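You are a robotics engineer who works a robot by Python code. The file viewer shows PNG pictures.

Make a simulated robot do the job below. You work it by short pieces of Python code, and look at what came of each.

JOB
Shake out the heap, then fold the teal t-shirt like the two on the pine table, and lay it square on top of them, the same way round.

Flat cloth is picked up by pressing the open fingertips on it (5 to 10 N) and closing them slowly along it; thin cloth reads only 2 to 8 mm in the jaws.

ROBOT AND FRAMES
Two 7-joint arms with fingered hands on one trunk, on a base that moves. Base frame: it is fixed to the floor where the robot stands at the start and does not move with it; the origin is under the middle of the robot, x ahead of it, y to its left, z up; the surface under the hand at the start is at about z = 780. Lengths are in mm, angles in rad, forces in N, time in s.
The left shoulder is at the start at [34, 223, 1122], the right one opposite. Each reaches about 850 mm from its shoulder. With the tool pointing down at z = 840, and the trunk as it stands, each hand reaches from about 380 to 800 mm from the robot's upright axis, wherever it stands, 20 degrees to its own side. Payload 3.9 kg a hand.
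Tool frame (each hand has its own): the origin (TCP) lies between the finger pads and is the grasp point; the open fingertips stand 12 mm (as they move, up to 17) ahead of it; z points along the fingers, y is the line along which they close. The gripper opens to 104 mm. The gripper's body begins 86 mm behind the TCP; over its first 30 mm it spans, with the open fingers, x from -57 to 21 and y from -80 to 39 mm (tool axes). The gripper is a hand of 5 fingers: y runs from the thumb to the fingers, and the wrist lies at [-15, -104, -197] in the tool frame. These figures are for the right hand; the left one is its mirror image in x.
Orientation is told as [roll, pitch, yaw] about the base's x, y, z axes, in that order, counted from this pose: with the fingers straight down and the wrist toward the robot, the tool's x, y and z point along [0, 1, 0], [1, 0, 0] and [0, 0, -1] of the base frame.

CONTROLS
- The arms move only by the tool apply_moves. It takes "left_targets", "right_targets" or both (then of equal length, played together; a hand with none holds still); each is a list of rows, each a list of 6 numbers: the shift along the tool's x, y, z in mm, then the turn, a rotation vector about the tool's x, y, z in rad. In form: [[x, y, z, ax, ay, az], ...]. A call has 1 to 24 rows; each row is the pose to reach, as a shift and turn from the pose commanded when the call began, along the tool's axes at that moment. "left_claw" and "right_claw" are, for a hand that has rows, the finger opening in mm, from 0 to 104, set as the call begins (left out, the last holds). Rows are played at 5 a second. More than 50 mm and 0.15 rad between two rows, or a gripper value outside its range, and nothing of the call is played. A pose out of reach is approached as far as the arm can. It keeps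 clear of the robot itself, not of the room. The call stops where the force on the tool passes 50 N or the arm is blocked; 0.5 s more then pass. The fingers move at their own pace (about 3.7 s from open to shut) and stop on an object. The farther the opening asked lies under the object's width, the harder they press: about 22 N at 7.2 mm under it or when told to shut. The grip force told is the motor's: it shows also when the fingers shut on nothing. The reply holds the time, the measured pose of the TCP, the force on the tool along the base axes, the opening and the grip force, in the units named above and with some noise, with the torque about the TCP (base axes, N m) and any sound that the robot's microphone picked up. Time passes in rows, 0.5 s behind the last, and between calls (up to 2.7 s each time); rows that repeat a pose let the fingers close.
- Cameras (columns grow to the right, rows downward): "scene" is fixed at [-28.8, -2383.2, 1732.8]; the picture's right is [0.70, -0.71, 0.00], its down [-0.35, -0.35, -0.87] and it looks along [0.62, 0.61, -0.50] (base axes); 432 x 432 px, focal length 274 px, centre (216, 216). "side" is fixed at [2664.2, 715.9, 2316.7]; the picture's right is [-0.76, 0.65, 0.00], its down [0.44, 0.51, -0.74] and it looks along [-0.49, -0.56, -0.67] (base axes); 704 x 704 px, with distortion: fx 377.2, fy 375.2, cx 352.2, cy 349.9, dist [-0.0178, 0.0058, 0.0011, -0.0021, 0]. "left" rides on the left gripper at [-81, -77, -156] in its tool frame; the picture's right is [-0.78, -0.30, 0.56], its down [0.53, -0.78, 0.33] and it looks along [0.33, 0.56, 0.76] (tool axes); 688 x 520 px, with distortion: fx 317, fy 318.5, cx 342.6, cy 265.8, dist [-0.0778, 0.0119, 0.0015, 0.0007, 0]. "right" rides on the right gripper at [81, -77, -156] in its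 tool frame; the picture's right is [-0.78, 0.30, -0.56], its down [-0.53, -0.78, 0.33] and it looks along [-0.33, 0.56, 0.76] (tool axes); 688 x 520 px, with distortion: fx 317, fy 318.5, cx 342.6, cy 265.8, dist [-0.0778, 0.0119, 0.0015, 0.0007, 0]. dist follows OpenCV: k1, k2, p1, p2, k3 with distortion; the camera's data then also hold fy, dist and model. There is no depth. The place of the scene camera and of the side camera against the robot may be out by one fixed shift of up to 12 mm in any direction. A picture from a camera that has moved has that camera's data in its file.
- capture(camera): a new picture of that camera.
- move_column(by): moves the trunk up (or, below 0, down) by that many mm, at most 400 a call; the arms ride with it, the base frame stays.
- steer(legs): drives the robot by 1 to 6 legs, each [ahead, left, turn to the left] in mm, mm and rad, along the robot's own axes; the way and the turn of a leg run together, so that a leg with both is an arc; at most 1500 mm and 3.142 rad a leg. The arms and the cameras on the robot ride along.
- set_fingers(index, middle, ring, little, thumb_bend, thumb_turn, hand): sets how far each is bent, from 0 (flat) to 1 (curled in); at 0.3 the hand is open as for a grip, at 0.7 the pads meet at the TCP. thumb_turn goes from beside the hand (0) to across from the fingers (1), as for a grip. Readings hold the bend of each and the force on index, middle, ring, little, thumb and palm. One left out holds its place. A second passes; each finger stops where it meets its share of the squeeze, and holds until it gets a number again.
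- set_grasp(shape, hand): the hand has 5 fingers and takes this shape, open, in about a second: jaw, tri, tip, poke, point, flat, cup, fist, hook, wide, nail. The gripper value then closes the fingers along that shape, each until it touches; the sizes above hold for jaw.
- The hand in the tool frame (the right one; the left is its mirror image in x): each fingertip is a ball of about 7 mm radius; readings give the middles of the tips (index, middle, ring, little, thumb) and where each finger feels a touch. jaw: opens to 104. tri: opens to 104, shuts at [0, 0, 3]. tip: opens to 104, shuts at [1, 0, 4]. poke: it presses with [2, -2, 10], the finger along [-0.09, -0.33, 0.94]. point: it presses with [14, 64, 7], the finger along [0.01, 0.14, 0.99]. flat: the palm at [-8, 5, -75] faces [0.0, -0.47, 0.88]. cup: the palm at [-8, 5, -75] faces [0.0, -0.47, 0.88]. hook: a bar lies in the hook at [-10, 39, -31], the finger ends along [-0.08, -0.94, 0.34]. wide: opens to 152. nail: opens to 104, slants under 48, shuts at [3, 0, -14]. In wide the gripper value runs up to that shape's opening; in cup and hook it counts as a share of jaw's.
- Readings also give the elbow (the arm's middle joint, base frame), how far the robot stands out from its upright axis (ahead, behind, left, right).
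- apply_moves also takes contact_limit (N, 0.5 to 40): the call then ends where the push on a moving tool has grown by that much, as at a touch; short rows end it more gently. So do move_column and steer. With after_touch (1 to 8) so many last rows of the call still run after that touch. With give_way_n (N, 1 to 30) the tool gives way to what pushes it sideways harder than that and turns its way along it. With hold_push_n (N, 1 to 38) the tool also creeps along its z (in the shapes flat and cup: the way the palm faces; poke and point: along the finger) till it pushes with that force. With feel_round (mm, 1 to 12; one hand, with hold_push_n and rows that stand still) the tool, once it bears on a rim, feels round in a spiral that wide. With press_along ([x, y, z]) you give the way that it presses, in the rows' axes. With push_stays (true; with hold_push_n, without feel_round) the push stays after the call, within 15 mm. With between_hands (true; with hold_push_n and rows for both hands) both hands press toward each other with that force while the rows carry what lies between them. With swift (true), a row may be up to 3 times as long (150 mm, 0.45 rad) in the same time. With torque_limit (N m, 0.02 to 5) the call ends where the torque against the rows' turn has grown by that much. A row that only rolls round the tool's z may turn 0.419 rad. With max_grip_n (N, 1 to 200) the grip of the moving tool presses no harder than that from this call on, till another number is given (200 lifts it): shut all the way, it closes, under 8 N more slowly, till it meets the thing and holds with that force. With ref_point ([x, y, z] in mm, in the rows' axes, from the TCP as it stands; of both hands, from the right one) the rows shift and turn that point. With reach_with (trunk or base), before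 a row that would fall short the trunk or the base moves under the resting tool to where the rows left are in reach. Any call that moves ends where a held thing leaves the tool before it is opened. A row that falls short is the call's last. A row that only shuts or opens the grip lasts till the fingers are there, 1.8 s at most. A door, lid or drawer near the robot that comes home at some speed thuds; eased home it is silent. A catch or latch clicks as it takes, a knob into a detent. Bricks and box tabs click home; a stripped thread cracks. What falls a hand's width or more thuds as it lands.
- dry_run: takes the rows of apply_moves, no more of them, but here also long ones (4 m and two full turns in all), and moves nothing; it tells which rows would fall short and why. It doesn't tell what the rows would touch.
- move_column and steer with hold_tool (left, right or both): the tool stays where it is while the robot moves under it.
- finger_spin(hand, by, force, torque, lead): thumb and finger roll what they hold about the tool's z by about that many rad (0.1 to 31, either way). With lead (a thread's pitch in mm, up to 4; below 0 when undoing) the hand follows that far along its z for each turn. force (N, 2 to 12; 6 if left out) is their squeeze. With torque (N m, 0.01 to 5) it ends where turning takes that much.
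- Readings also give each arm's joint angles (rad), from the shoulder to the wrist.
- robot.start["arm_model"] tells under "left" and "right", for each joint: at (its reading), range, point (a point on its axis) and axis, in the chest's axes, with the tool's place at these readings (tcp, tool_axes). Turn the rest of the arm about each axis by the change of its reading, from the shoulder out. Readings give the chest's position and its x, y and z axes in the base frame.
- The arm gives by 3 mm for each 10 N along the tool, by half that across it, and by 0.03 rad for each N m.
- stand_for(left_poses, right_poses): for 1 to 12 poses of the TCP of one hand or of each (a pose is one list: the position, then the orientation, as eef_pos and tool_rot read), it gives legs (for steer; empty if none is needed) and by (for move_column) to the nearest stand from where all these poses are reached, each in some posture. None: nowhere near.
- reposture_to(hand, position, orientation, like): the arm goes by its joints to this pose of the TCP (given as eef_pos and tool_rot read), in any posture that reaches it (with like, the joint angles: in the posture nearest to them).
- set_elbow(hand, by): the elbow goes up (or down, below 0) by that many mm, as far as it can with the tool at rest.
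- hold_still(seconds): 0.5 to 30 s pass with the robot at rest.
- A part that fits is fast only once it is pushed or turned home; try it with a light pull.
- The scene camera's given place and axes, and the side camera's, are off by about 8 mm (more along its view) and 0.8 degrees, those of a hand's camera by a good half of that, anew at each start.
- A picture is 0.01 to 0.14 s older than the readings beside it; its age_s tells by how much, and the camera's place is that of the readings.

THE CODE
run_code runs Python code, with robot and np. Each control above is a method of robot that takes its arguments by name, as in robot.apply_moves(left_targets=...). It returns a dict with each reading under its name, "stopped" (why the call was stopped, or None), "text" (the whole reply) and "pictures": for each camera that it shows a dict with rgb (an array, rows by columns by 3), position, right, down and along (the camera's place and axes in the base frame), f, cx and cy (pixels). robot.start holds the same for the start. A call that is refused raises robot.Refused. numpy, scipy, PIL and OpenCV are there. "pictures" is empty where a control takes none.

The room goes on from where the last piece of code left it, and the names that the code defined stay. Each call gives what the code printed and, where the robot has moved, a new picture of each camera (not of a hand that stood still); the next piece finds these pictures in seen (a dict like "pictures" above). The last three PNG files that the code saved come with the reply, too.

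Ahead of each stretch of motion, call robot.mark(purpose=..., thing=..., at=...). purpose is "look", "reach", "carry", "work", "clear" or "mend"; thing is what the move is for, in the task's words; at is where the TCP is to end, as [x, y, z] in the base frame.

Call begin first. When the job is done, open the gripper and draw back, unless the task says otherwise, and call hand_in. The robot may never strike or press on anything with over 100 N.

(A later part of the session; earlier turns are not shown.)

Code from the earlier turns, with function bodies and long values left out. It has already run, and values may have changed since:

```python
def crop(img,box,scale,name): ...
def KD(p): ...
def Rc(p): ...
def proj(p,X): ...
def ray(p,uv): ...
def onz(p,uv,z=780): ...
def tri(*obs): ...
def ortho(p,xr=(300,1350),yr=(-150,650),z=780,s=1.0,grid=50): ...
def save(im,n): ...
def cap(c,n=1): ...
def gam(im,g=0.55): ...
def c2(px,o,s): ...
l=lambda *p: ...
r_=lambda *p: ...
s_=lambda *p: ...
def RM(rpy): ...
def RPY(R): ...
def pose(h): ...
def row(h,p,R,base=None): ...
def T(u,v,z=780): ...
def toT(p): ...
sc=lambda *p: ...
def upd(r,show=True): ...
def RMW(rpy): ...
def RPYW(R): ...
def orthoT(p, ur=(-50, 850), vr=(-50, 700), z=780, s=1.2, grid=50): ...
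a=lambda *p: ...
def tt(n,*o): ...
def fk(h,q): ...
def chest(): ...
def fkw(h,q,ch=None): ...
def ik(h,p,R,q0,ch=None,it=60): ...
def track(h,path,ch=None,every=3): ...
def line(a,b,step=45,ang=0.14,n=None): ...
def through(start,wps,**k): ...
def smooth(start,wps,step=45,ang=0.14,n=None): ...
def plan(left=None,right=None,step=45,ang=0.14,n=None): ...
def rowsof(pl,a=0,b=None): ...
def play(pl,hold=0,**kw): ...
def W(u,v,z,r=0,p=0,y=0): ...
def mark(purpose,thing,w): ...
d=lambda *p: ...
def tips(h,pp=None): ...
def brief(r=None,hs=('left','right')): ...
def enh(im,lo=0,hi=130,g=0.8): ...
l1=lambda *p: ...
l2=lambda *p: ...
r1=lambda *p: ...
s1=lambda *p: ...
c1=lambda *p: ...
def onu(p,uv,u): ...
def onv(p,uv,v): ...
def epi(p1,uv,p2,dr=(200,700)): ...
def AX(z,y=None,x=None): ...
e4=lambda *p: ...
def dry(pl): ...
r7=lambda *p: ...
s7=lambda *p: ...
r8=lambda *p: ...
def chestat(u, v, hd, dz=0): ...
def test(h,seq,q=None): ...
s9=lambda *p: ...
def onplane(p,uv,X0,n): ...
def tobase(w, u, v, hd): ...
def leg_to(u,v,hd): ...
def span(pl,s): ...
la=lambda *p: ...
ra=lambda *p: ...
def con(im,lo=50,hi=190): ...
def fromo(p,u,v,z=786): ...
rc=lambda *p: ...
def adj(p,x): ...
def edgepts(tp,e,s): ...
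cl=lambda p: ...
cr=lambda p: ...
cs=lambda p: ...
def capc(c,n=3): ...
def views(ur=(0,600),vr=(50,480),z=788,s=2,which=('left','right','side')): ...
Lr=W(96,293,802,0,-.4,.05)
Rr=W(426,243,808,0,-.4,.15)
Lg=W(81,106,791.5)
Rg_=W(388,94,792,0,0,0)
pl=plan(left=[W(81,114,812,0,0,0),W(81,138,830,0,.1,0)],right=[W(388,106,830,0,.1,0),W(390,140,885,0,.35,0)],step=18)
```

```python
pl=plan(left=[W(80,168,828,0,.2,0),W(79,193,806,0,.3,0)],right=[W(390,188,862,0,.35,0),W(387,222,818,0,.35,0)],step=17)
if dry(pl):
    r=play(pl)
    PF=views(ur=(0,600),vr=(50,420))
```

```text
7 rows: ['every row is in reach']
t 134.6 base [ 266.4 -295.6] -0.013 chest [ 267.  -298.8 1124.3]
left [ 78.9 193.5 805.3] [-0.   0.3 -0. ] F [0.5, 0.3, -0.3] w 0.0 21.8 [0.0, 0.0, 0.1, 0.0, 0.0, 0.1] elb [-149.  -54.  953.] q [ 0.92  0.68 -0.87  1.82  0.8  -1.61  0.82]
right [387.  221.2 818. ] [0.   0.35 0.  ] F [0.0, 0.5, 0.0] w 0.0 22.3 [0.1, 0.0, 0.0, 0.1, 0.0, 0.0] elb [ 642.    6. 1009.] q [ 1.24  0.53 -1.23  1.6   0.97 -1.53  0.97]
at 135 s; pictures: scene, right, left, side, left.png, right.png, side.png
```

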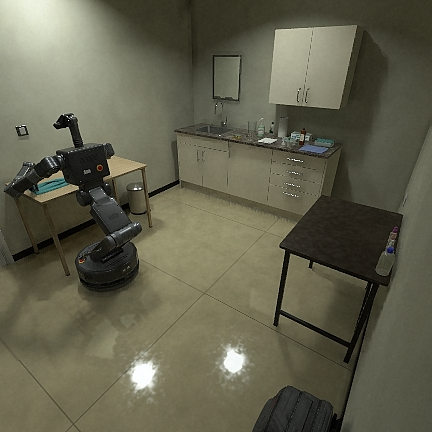

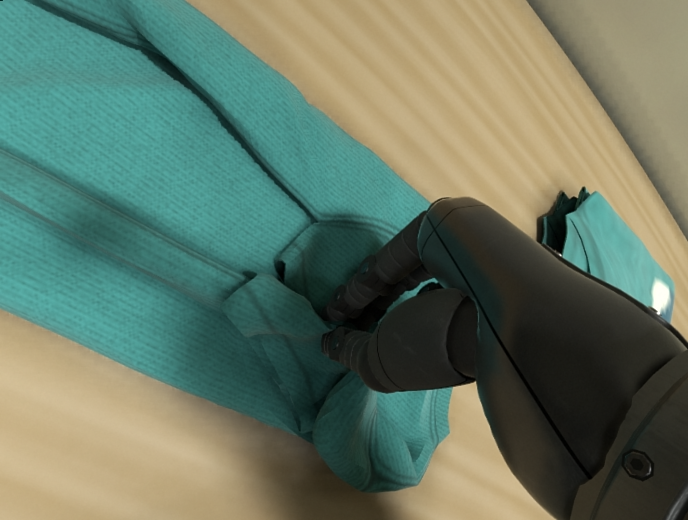

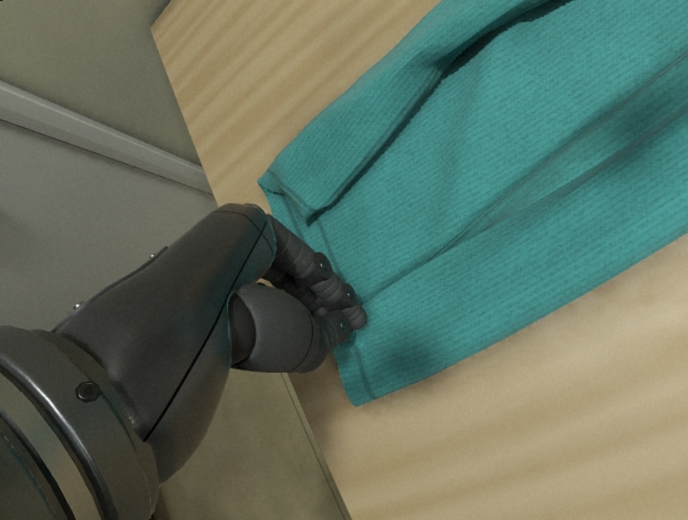

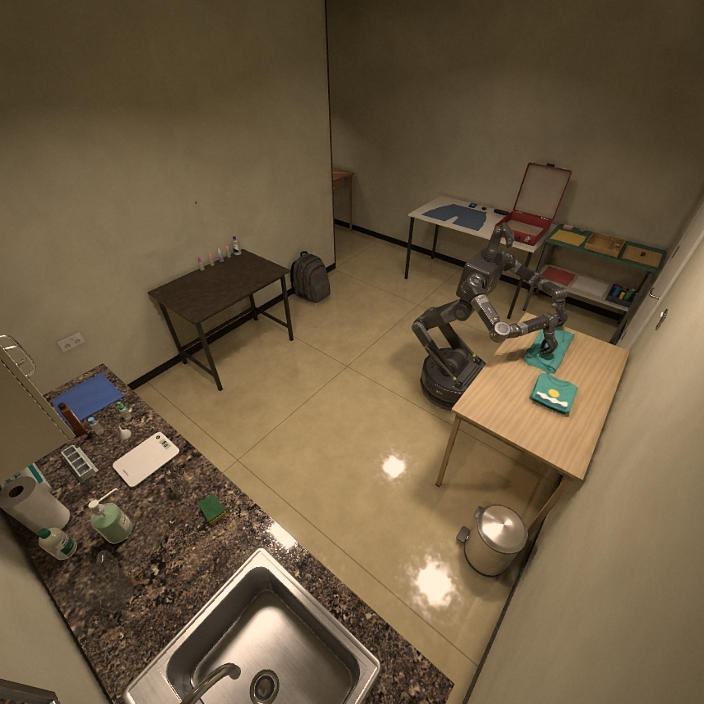

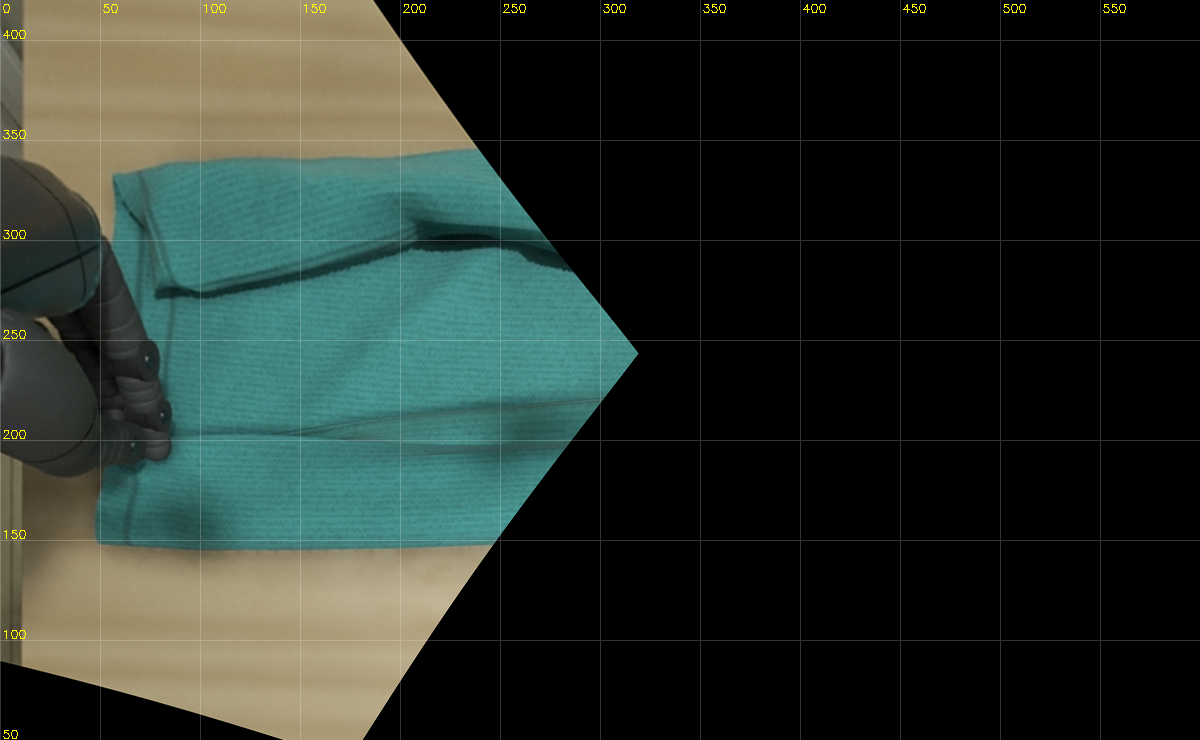

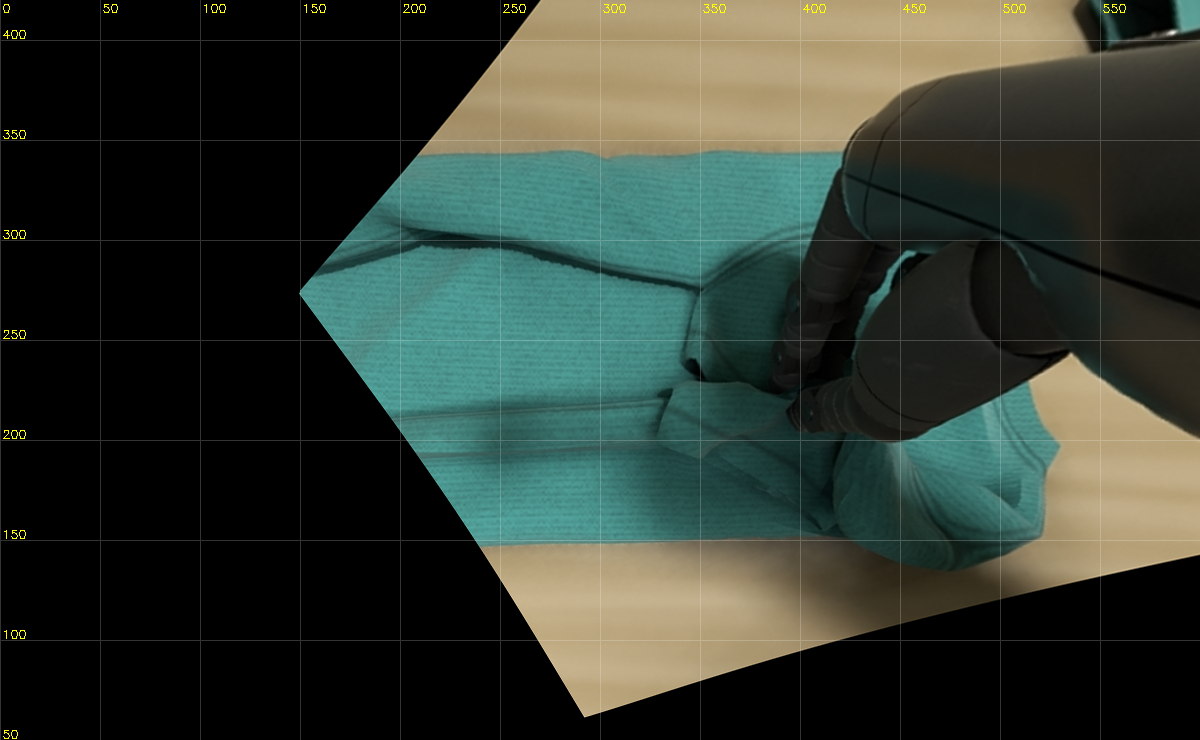

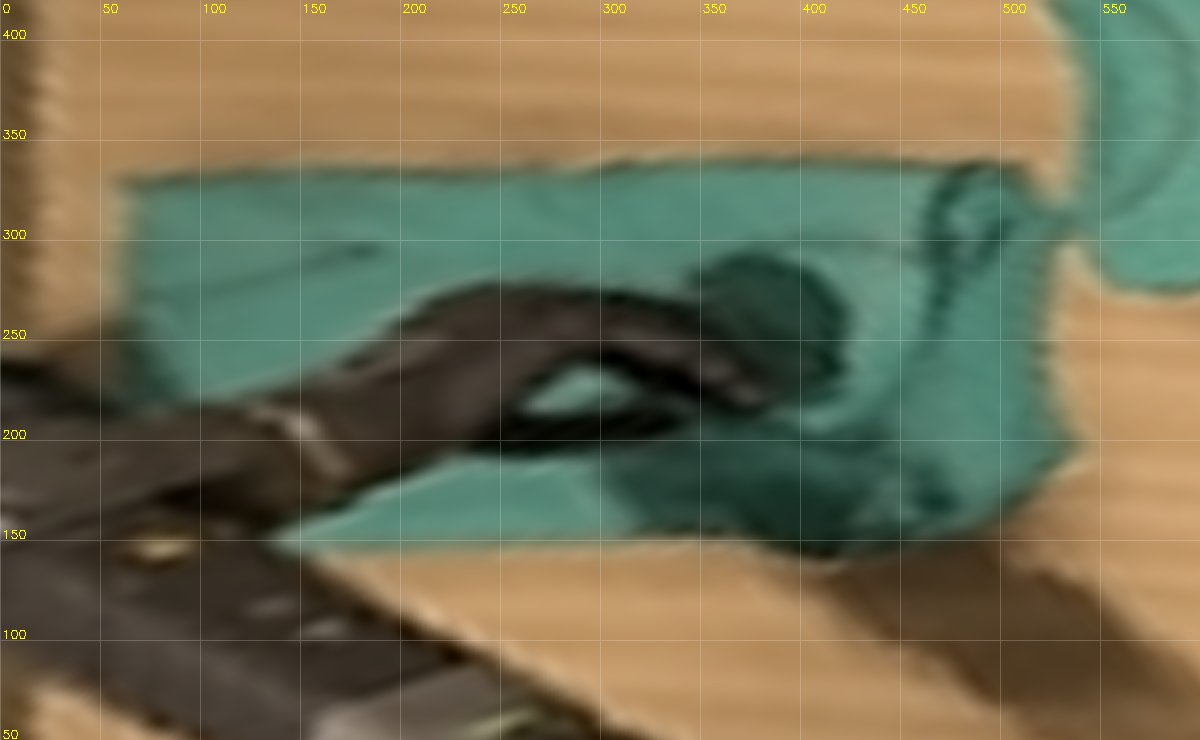

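```python
Lr=W(79,193,802,0,.3,0);Rr=W(387,221,812,0,.3,0)
mark('clear','near side of the teal t-shirt',W(390,215,860))
r=play({'left':[Lr]*4,'right':[Rr]*4},left_claw=30,right_claw=30)
pl=plan(left=[W(79,196,825,0,.2,0),W(110,200,900,0,0,-.3),W(150,200,950,0,-.1,-.6)],right=[W(387,222,838,0,.25,0),W(395,205,880,0,.15,0),W(405,170,905,0,.1,0)],step=28)
if dry(pl):
    mark('reach','near sleeve of the teal t-shirt',W(410,165,810))
    r=play(pl)
    PG={c:capc(c,4) for c in ['left','right','side']}
    crop(gam(PG['right']['rgb'],.8),(160,180,480,480),3.6,'r1.png')
    save(orthoT(PG['left'],ur=(250,600),vr=(80,400),z=795,s=3),'l1.png')
    crop(enh(PG['side']['rgb'],0,200),(505,315,590,385),12,'s1.png')
```

```text
t 135.8 base [ 266.4 -295.6] -0.013 chest [ 267.  -298.8 1124.3]
left [ 78.7 192.7 801.9] [-0.   0.3 -0. ] F [0.4, 0.1, -0.1] w 28.9 0.1 [0.0, 0.1, 0.0, 0.1, 0.0, 0.0] elb [-149.  -56.  952.] q [ 0.91  0.69 -0.87  1.82  0.79 -1.6   0.83]
right [386.8 221.2 812.3] [ 0.   0.3 -0. ] F [-0.3, 0.4, 0.6] w 30.5 0.1 [0.0, 0.0, 0.1, 0.0, 0.0, 0.0] elb [6.460e+02 1.000e+00 1.005e+03] q [ 1.22  0.55 -1.24  1.64  0.91 -1.5   1.  ]
7 rows: ['every row is in reach']
t 137.8 base [ 266.4 -295.6] -0.013 chest [ 267.2 -298.9 1124. ]
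left [151.1 200.4 950.1] [-0.   -0.09 -0.6 ] F [0.0, -0.1, -0.7] w 28.9 0.1 [0.0, 0.0, 0.0, 0.1, 0.0, 0.0] elb [-156.  -33.  994.] q [ 1.08  0.71 -0.78  2.03  1.   -1.42  0.43]
right [405.7 169.7 904.3] [ 0.   0.1 -0. ] F [-0.4, 0.2, -0.2] w 30.8 0.0 [0.0, 0.0, 0.1, 0.0, 0.0, 0.0] elb [ 695.  -21. 1035.] q [ 1.28  0.72 -1.16  2.08  0.88 -1.65  1.19]
at 138 s; pictures: scene, right, left, side, r1.png, l1.png, s1.png
```

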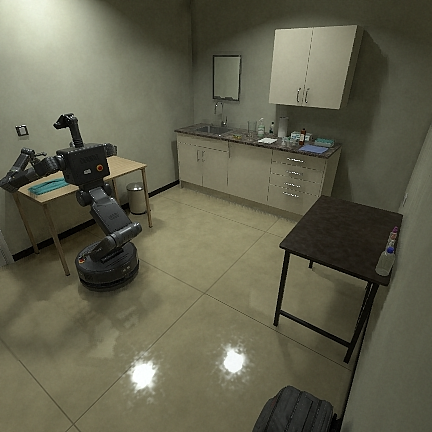

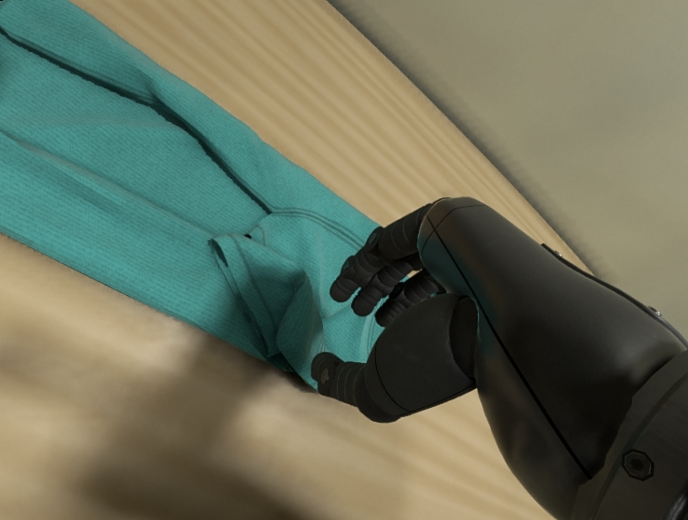

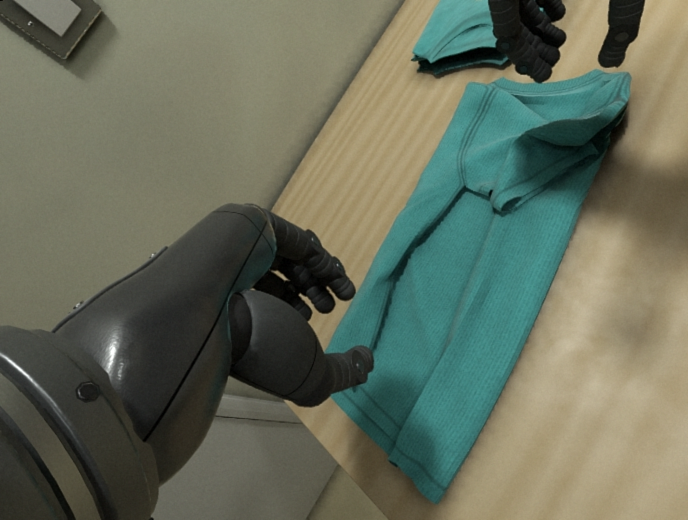

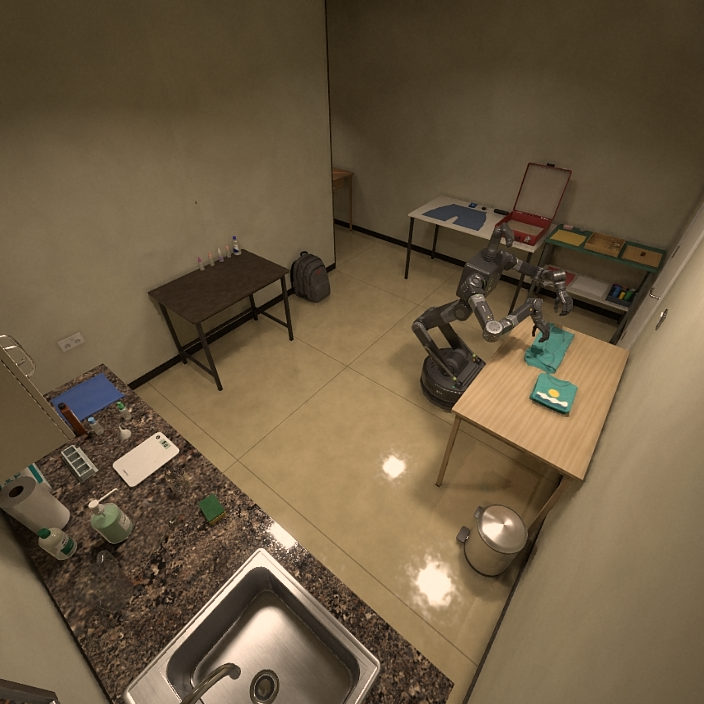

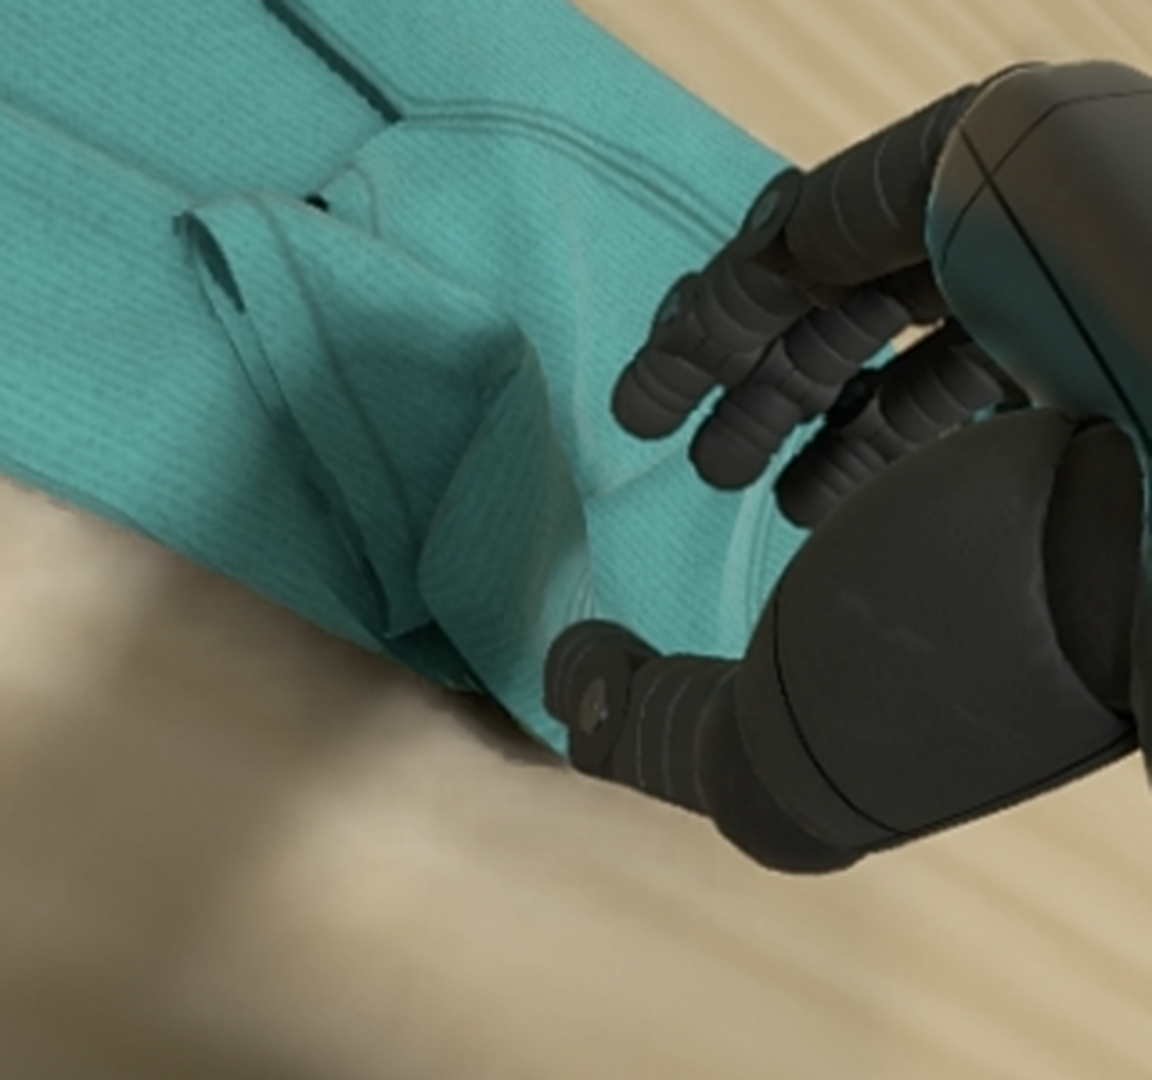

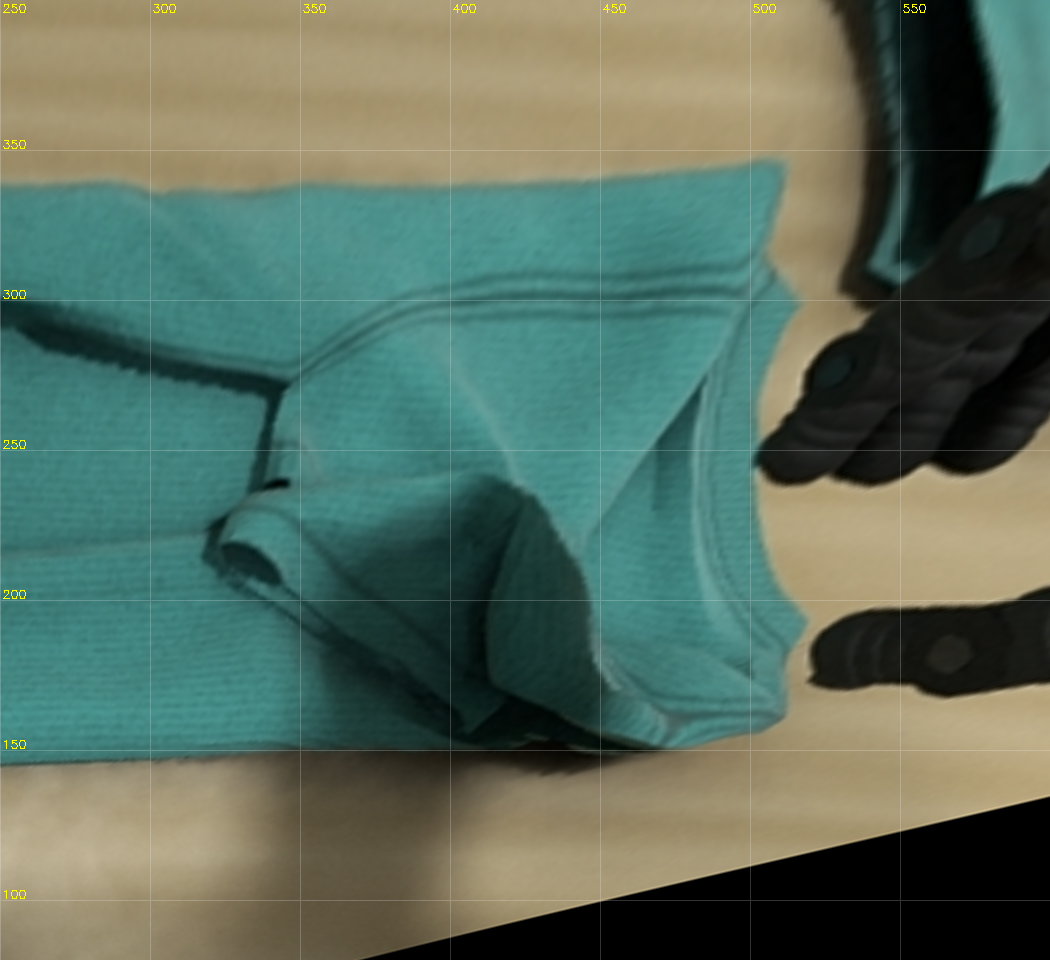

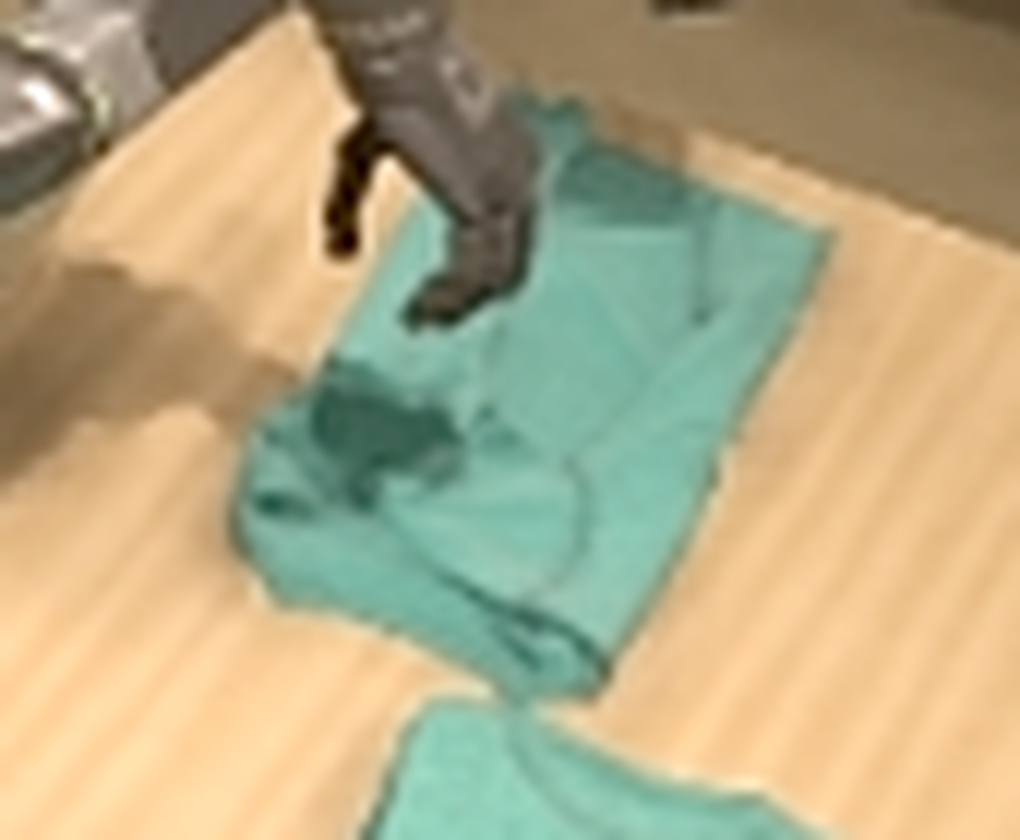

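```python
LG,RG=PG['left'],PG['right'];rg=lambda *p:c2(p,(160,180),3.6)
crop(gam(LG['rgb'],.6),(480,60,650,230),6.5,'l1.png')
lo=lambda u,v:fromo(LG,u,v,795)
tt('tip',(LG,lo(405.5,156.5)),(RG,rg(388,637)))
tt('cuff corner',(LG,lo(323,222)),(RG,rg(188,212)))
tt('peak',(LG,lo(423,237)),(RG,rg(520,325)))
tt('loop',(LG,lo(413,178)),(RG,rg(420,575)))
tt('cuff open end',(LG,lo(343,205)),(RG,rg(242,310)))
tt('far armpit',(LG,lo(346,273)),(RG,rg(402,120)))
crop(gam(RG['rgb'],.5),(195,220,345,400),6.5,'r1.png')
```

```text
tip [407.6 156.6 792.3] [0.6, 0.6]
cuff corner [318.7 217.  803. ] [1.2, 1.2]
peak [392.3 220.6 831.9] [2.2, 2.2]
loop [403.8 171.7 806.4] [2.7, 2.7]
cuff open end [340.6 203.6 799.1] [0.2, 0.2]
far armpit [349.5 276.3 789. ] [0.4, 0.4]
at 138 s; pictures: l1.png, r1.png
```

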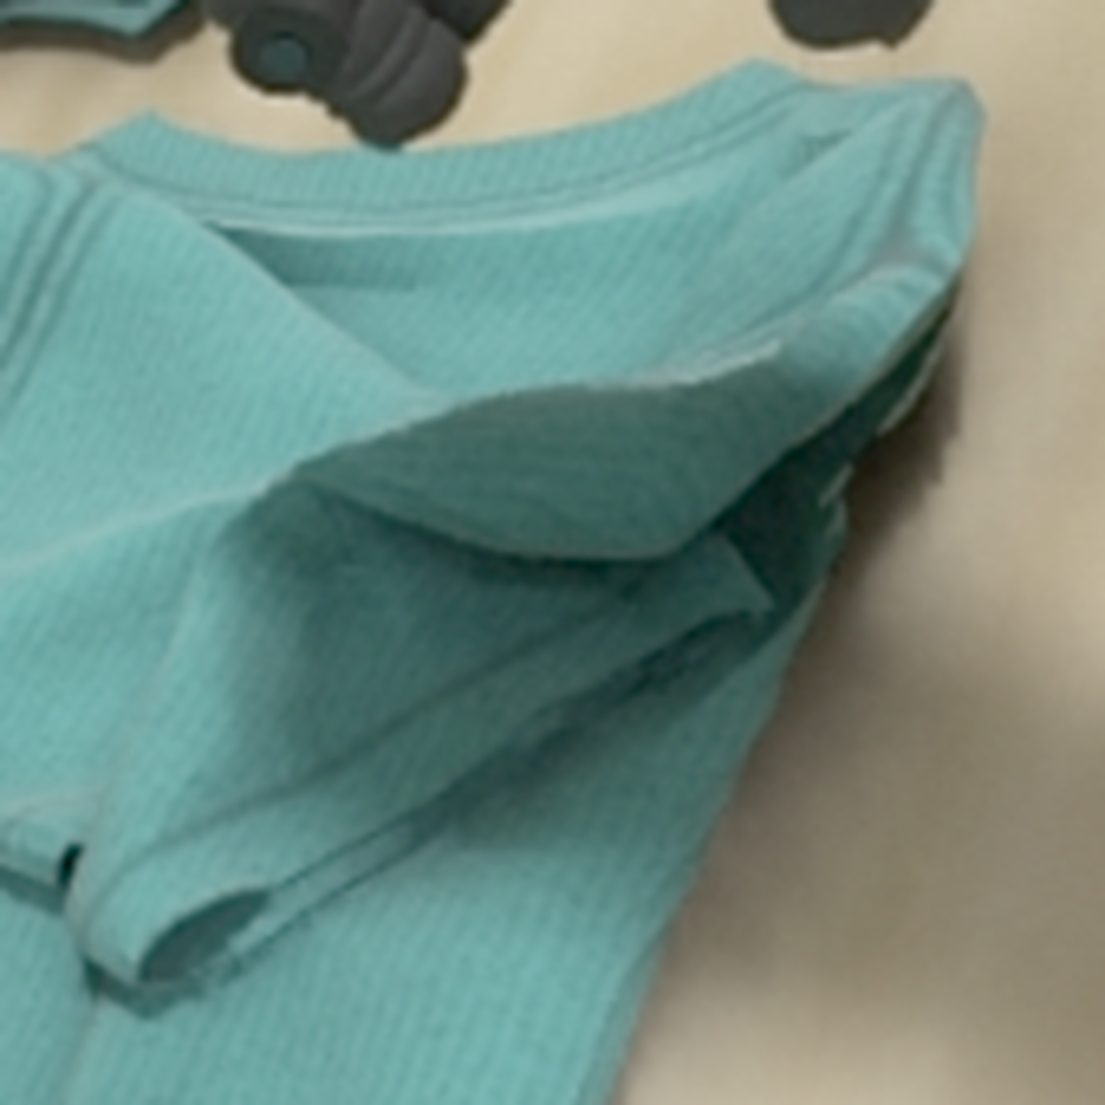

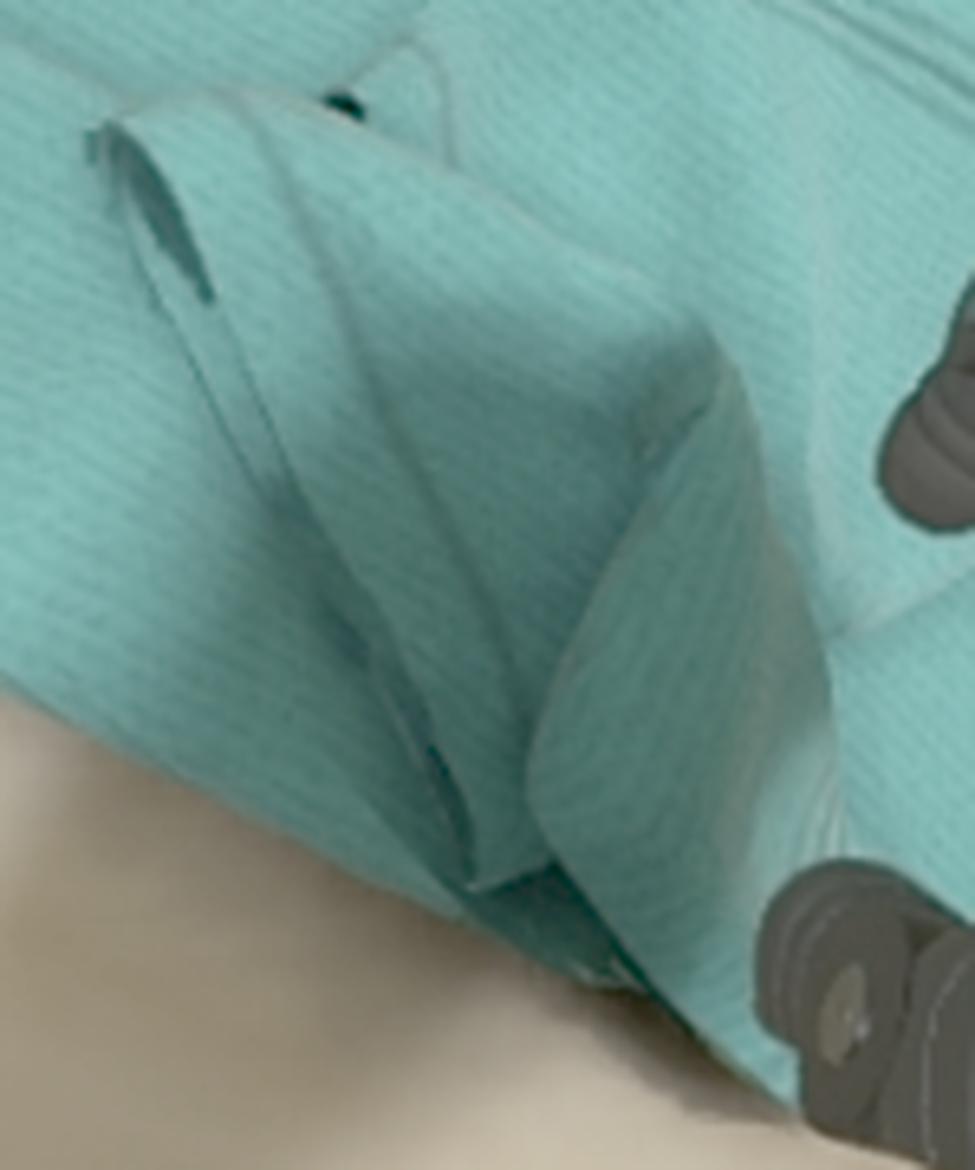

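```python
Lg=W(372,190,802,0,-.25,-.6)
up=lambda w,d:(w[0]-d*w[1][:,2],w[1])
pl=plan(left=[W(300,175,900,0,-.2,-.6),up(Lg,45),up(Lg,12)],right=[W(490,150,925,0,0,.5),W(570,140,930,0,-.1,1.0)],step=32)
pl['left']+=[up(Lg,5),Lg];pl['right']+=[pl['right'][-1]]*2
chk={'left':pl['left']+line(Lg,W(365,285,815,0,-.1,.4),n=8),'right':pl['right']+[pl['right'][-1]]*8}
if dry(chk):
    mark('reach','near sleeve of the teal t-shirt',Lg)
    r=play(pl)
    p=capc('left');crop(gam(p['rgb'],.6),(270,220,490,440),4,'l0.png')
    p=capc('right');crop(gam(p['rgb'],.6),(100,60,420,380),3,'r0.png')
```

```text
19 rows: ['every row is in reach']
t 141.2 base [ 266.4 -295.6] -0.013 chest [ 269.4 -299.7 1124.1]
left [372.  190.5 802.5] [ 0.   -0.25 -0.6 ] F [0.5, 0.0, 0.2] w 29.7 0.1 [0.1, 0.0, 0.1, 0.0, 0.0, 0.1] elb [ -6. -21. 900.] q [ 0.88  0.22 -1.17  1.76  0.26 -1.15  0.74]
right [569.5 140.5 931.5] [-0.   -0.1   1.01] F [-0.4, -0.1, 0.2] w 30.8 0.2 [0.1, 0.0, 0.0, 0.0, 0.0, 0.0] elb [ 808. -186. 1085.] q [ 1.09  1.35 -0.93  1.91  1.87 -1.04 -0.58]
at 142 s; pictures: scene, right, left, side, l0.png, r0.png
```

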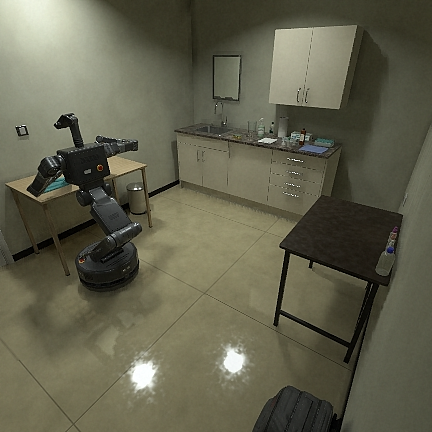

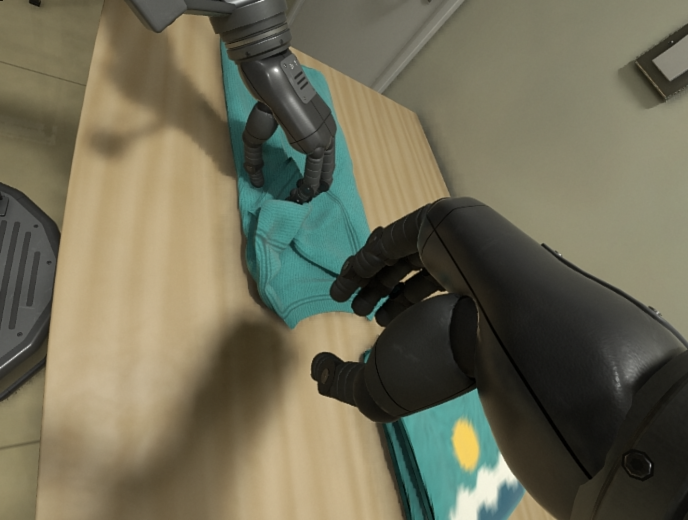

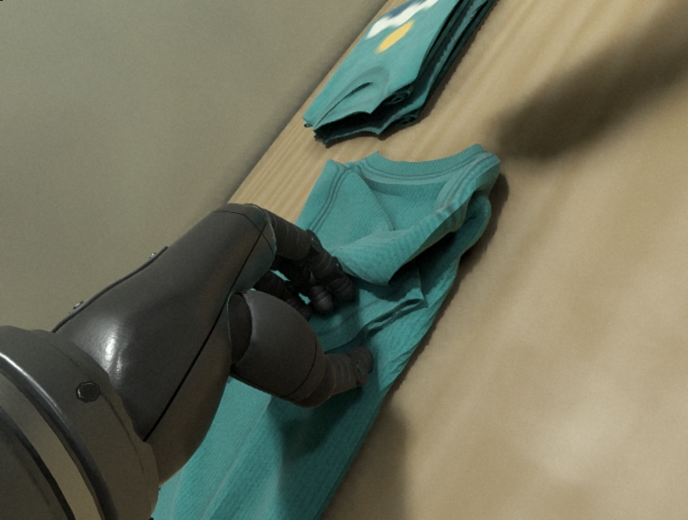

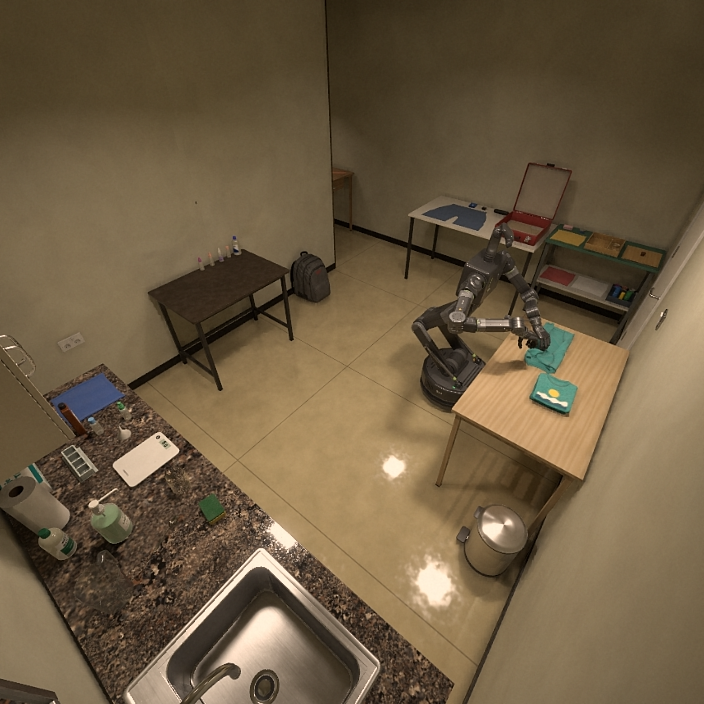

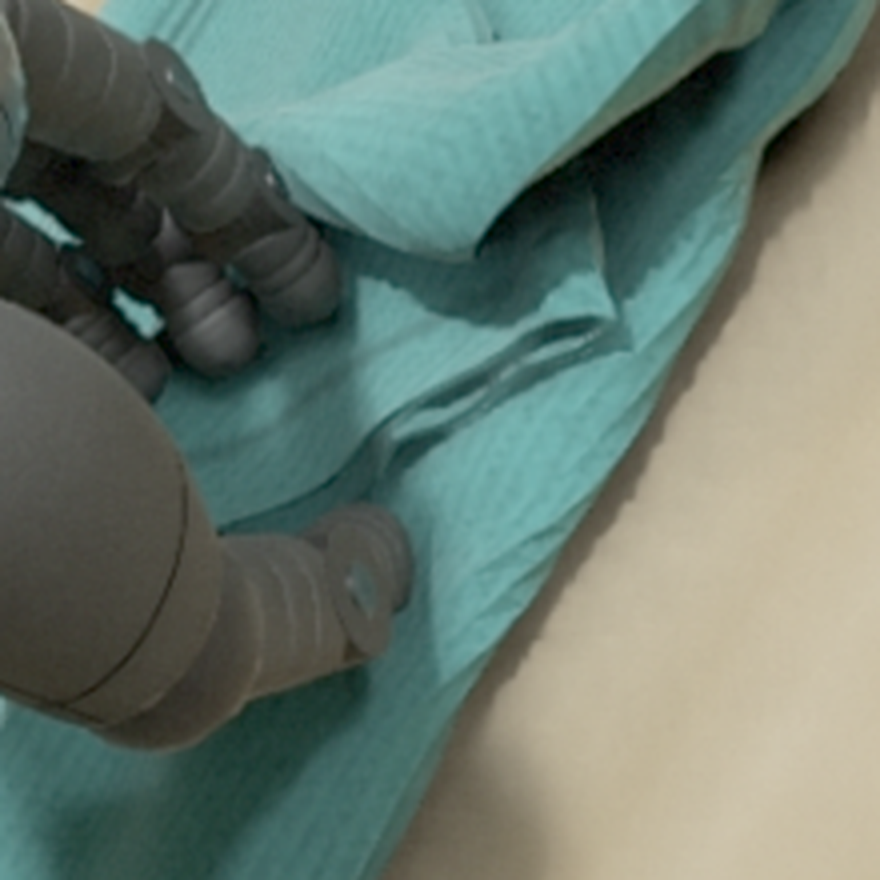

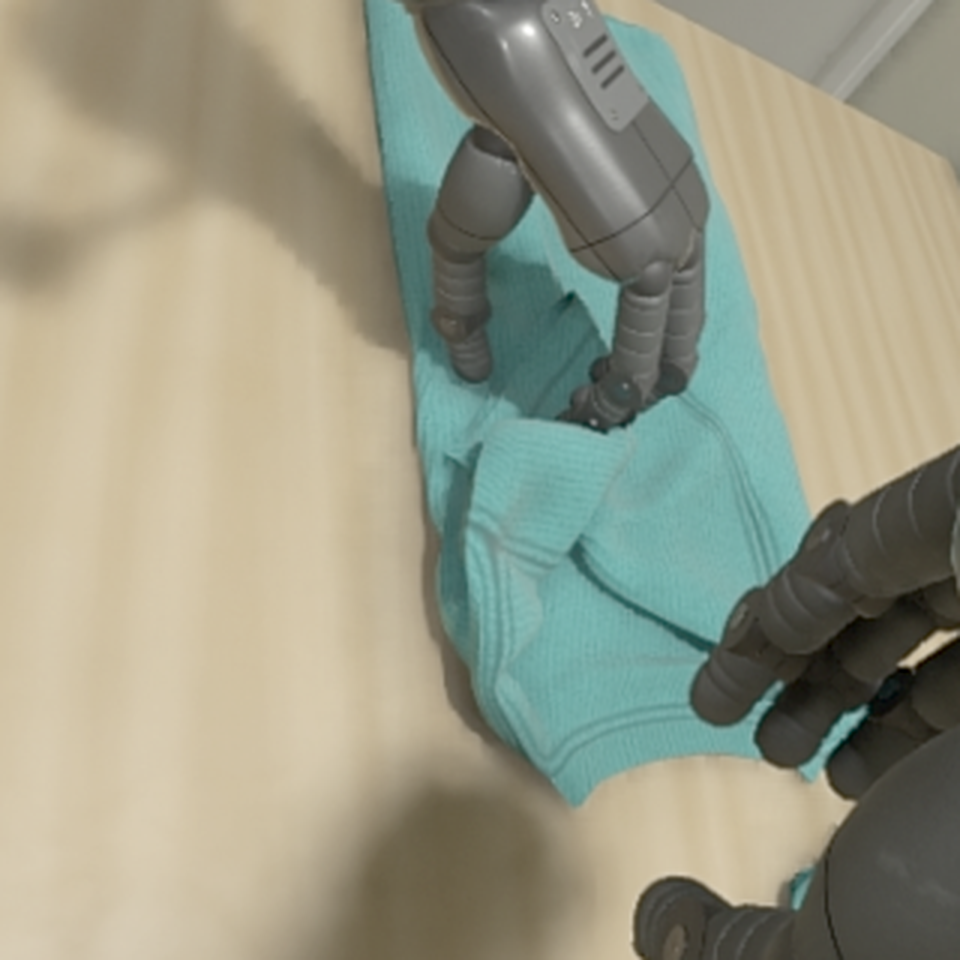

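```python
Lg2=W(372,190,801.5,0,-.25,-.6)
r=play({'left':[Lg2]*6},left_claw=0)
mark('work','near sleeve of the teal t-shirt: lay it across the back',W(365,285,815))
r=play(plan(left=[W(368,194,825,0,-.22,-.5),W(366,212,852,0,-.2,-.3)],step=18))
p=capc('left');crop(gam(p['rgb'],.6),(270,180,530,460),3.5,'l0.png')
p=capc('right');crop(gam(p['rgb'],.6),(160,80,420,340),3.8,'r0.png')
```

```text
t 144.1 base [ 266.4 -295.6] -0.013 chest [ 269.5 -299.8 1124.1]
left [371.6 189.3 801.3] [ 0.   -0.25 -0.6 ] F [-0.1, -0.2, 0.3] w 0.0 22.5 [0.1, 0.0, 0.1, 0.0, 0.0, 0.1] elb [ -6. -22. 899.] q [ 0.87  0.22 -1.17  1.77  0.26 -1.15  0.74]
right [569.4 140.4 931.5] [-0.   -0.1   1.01] F [-0.3, 0.2, 0.0] w 30.8 0.1 [0.0, 0.1, 0.0, 0.1, 0.0, 0.0] elb [ 808. -186. 1085.] q [ 1.09  1.35 -0.93  1.91  1.87 -1.04 -0.58]
t 145.5 base [ 266.4 -295.6] -0.013 chest [ 269.9 -299.5 1124. ]
left [366.1 212.7 851.9] [-0.  -0.2 -0.3] F [0.3, 0.2, -0.8] w 0.0 22.3 [0.0, 0.0, 0.1, 0.0, 0.0, 0.0] elb [ 36.  -1. 918.] q [ 0.96  0.09 -1.1   1.73  0.18 -1.48  0.92]
right [569.6 140.7 931.3] [-0.  -0.1  1. ] F [0.0, 0.1, 0.0] w 30.8 0.0 [0.0, 0.0, 0.1, 0.0, 0.1, 0.0] elb [ 808. -186. 1085.] q [ 1.09  1.35 -0.93  1.91  1.87 -1.04 -0.58]
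at 146 s; pictures: scene, left, side, l0.png, r0.png
```

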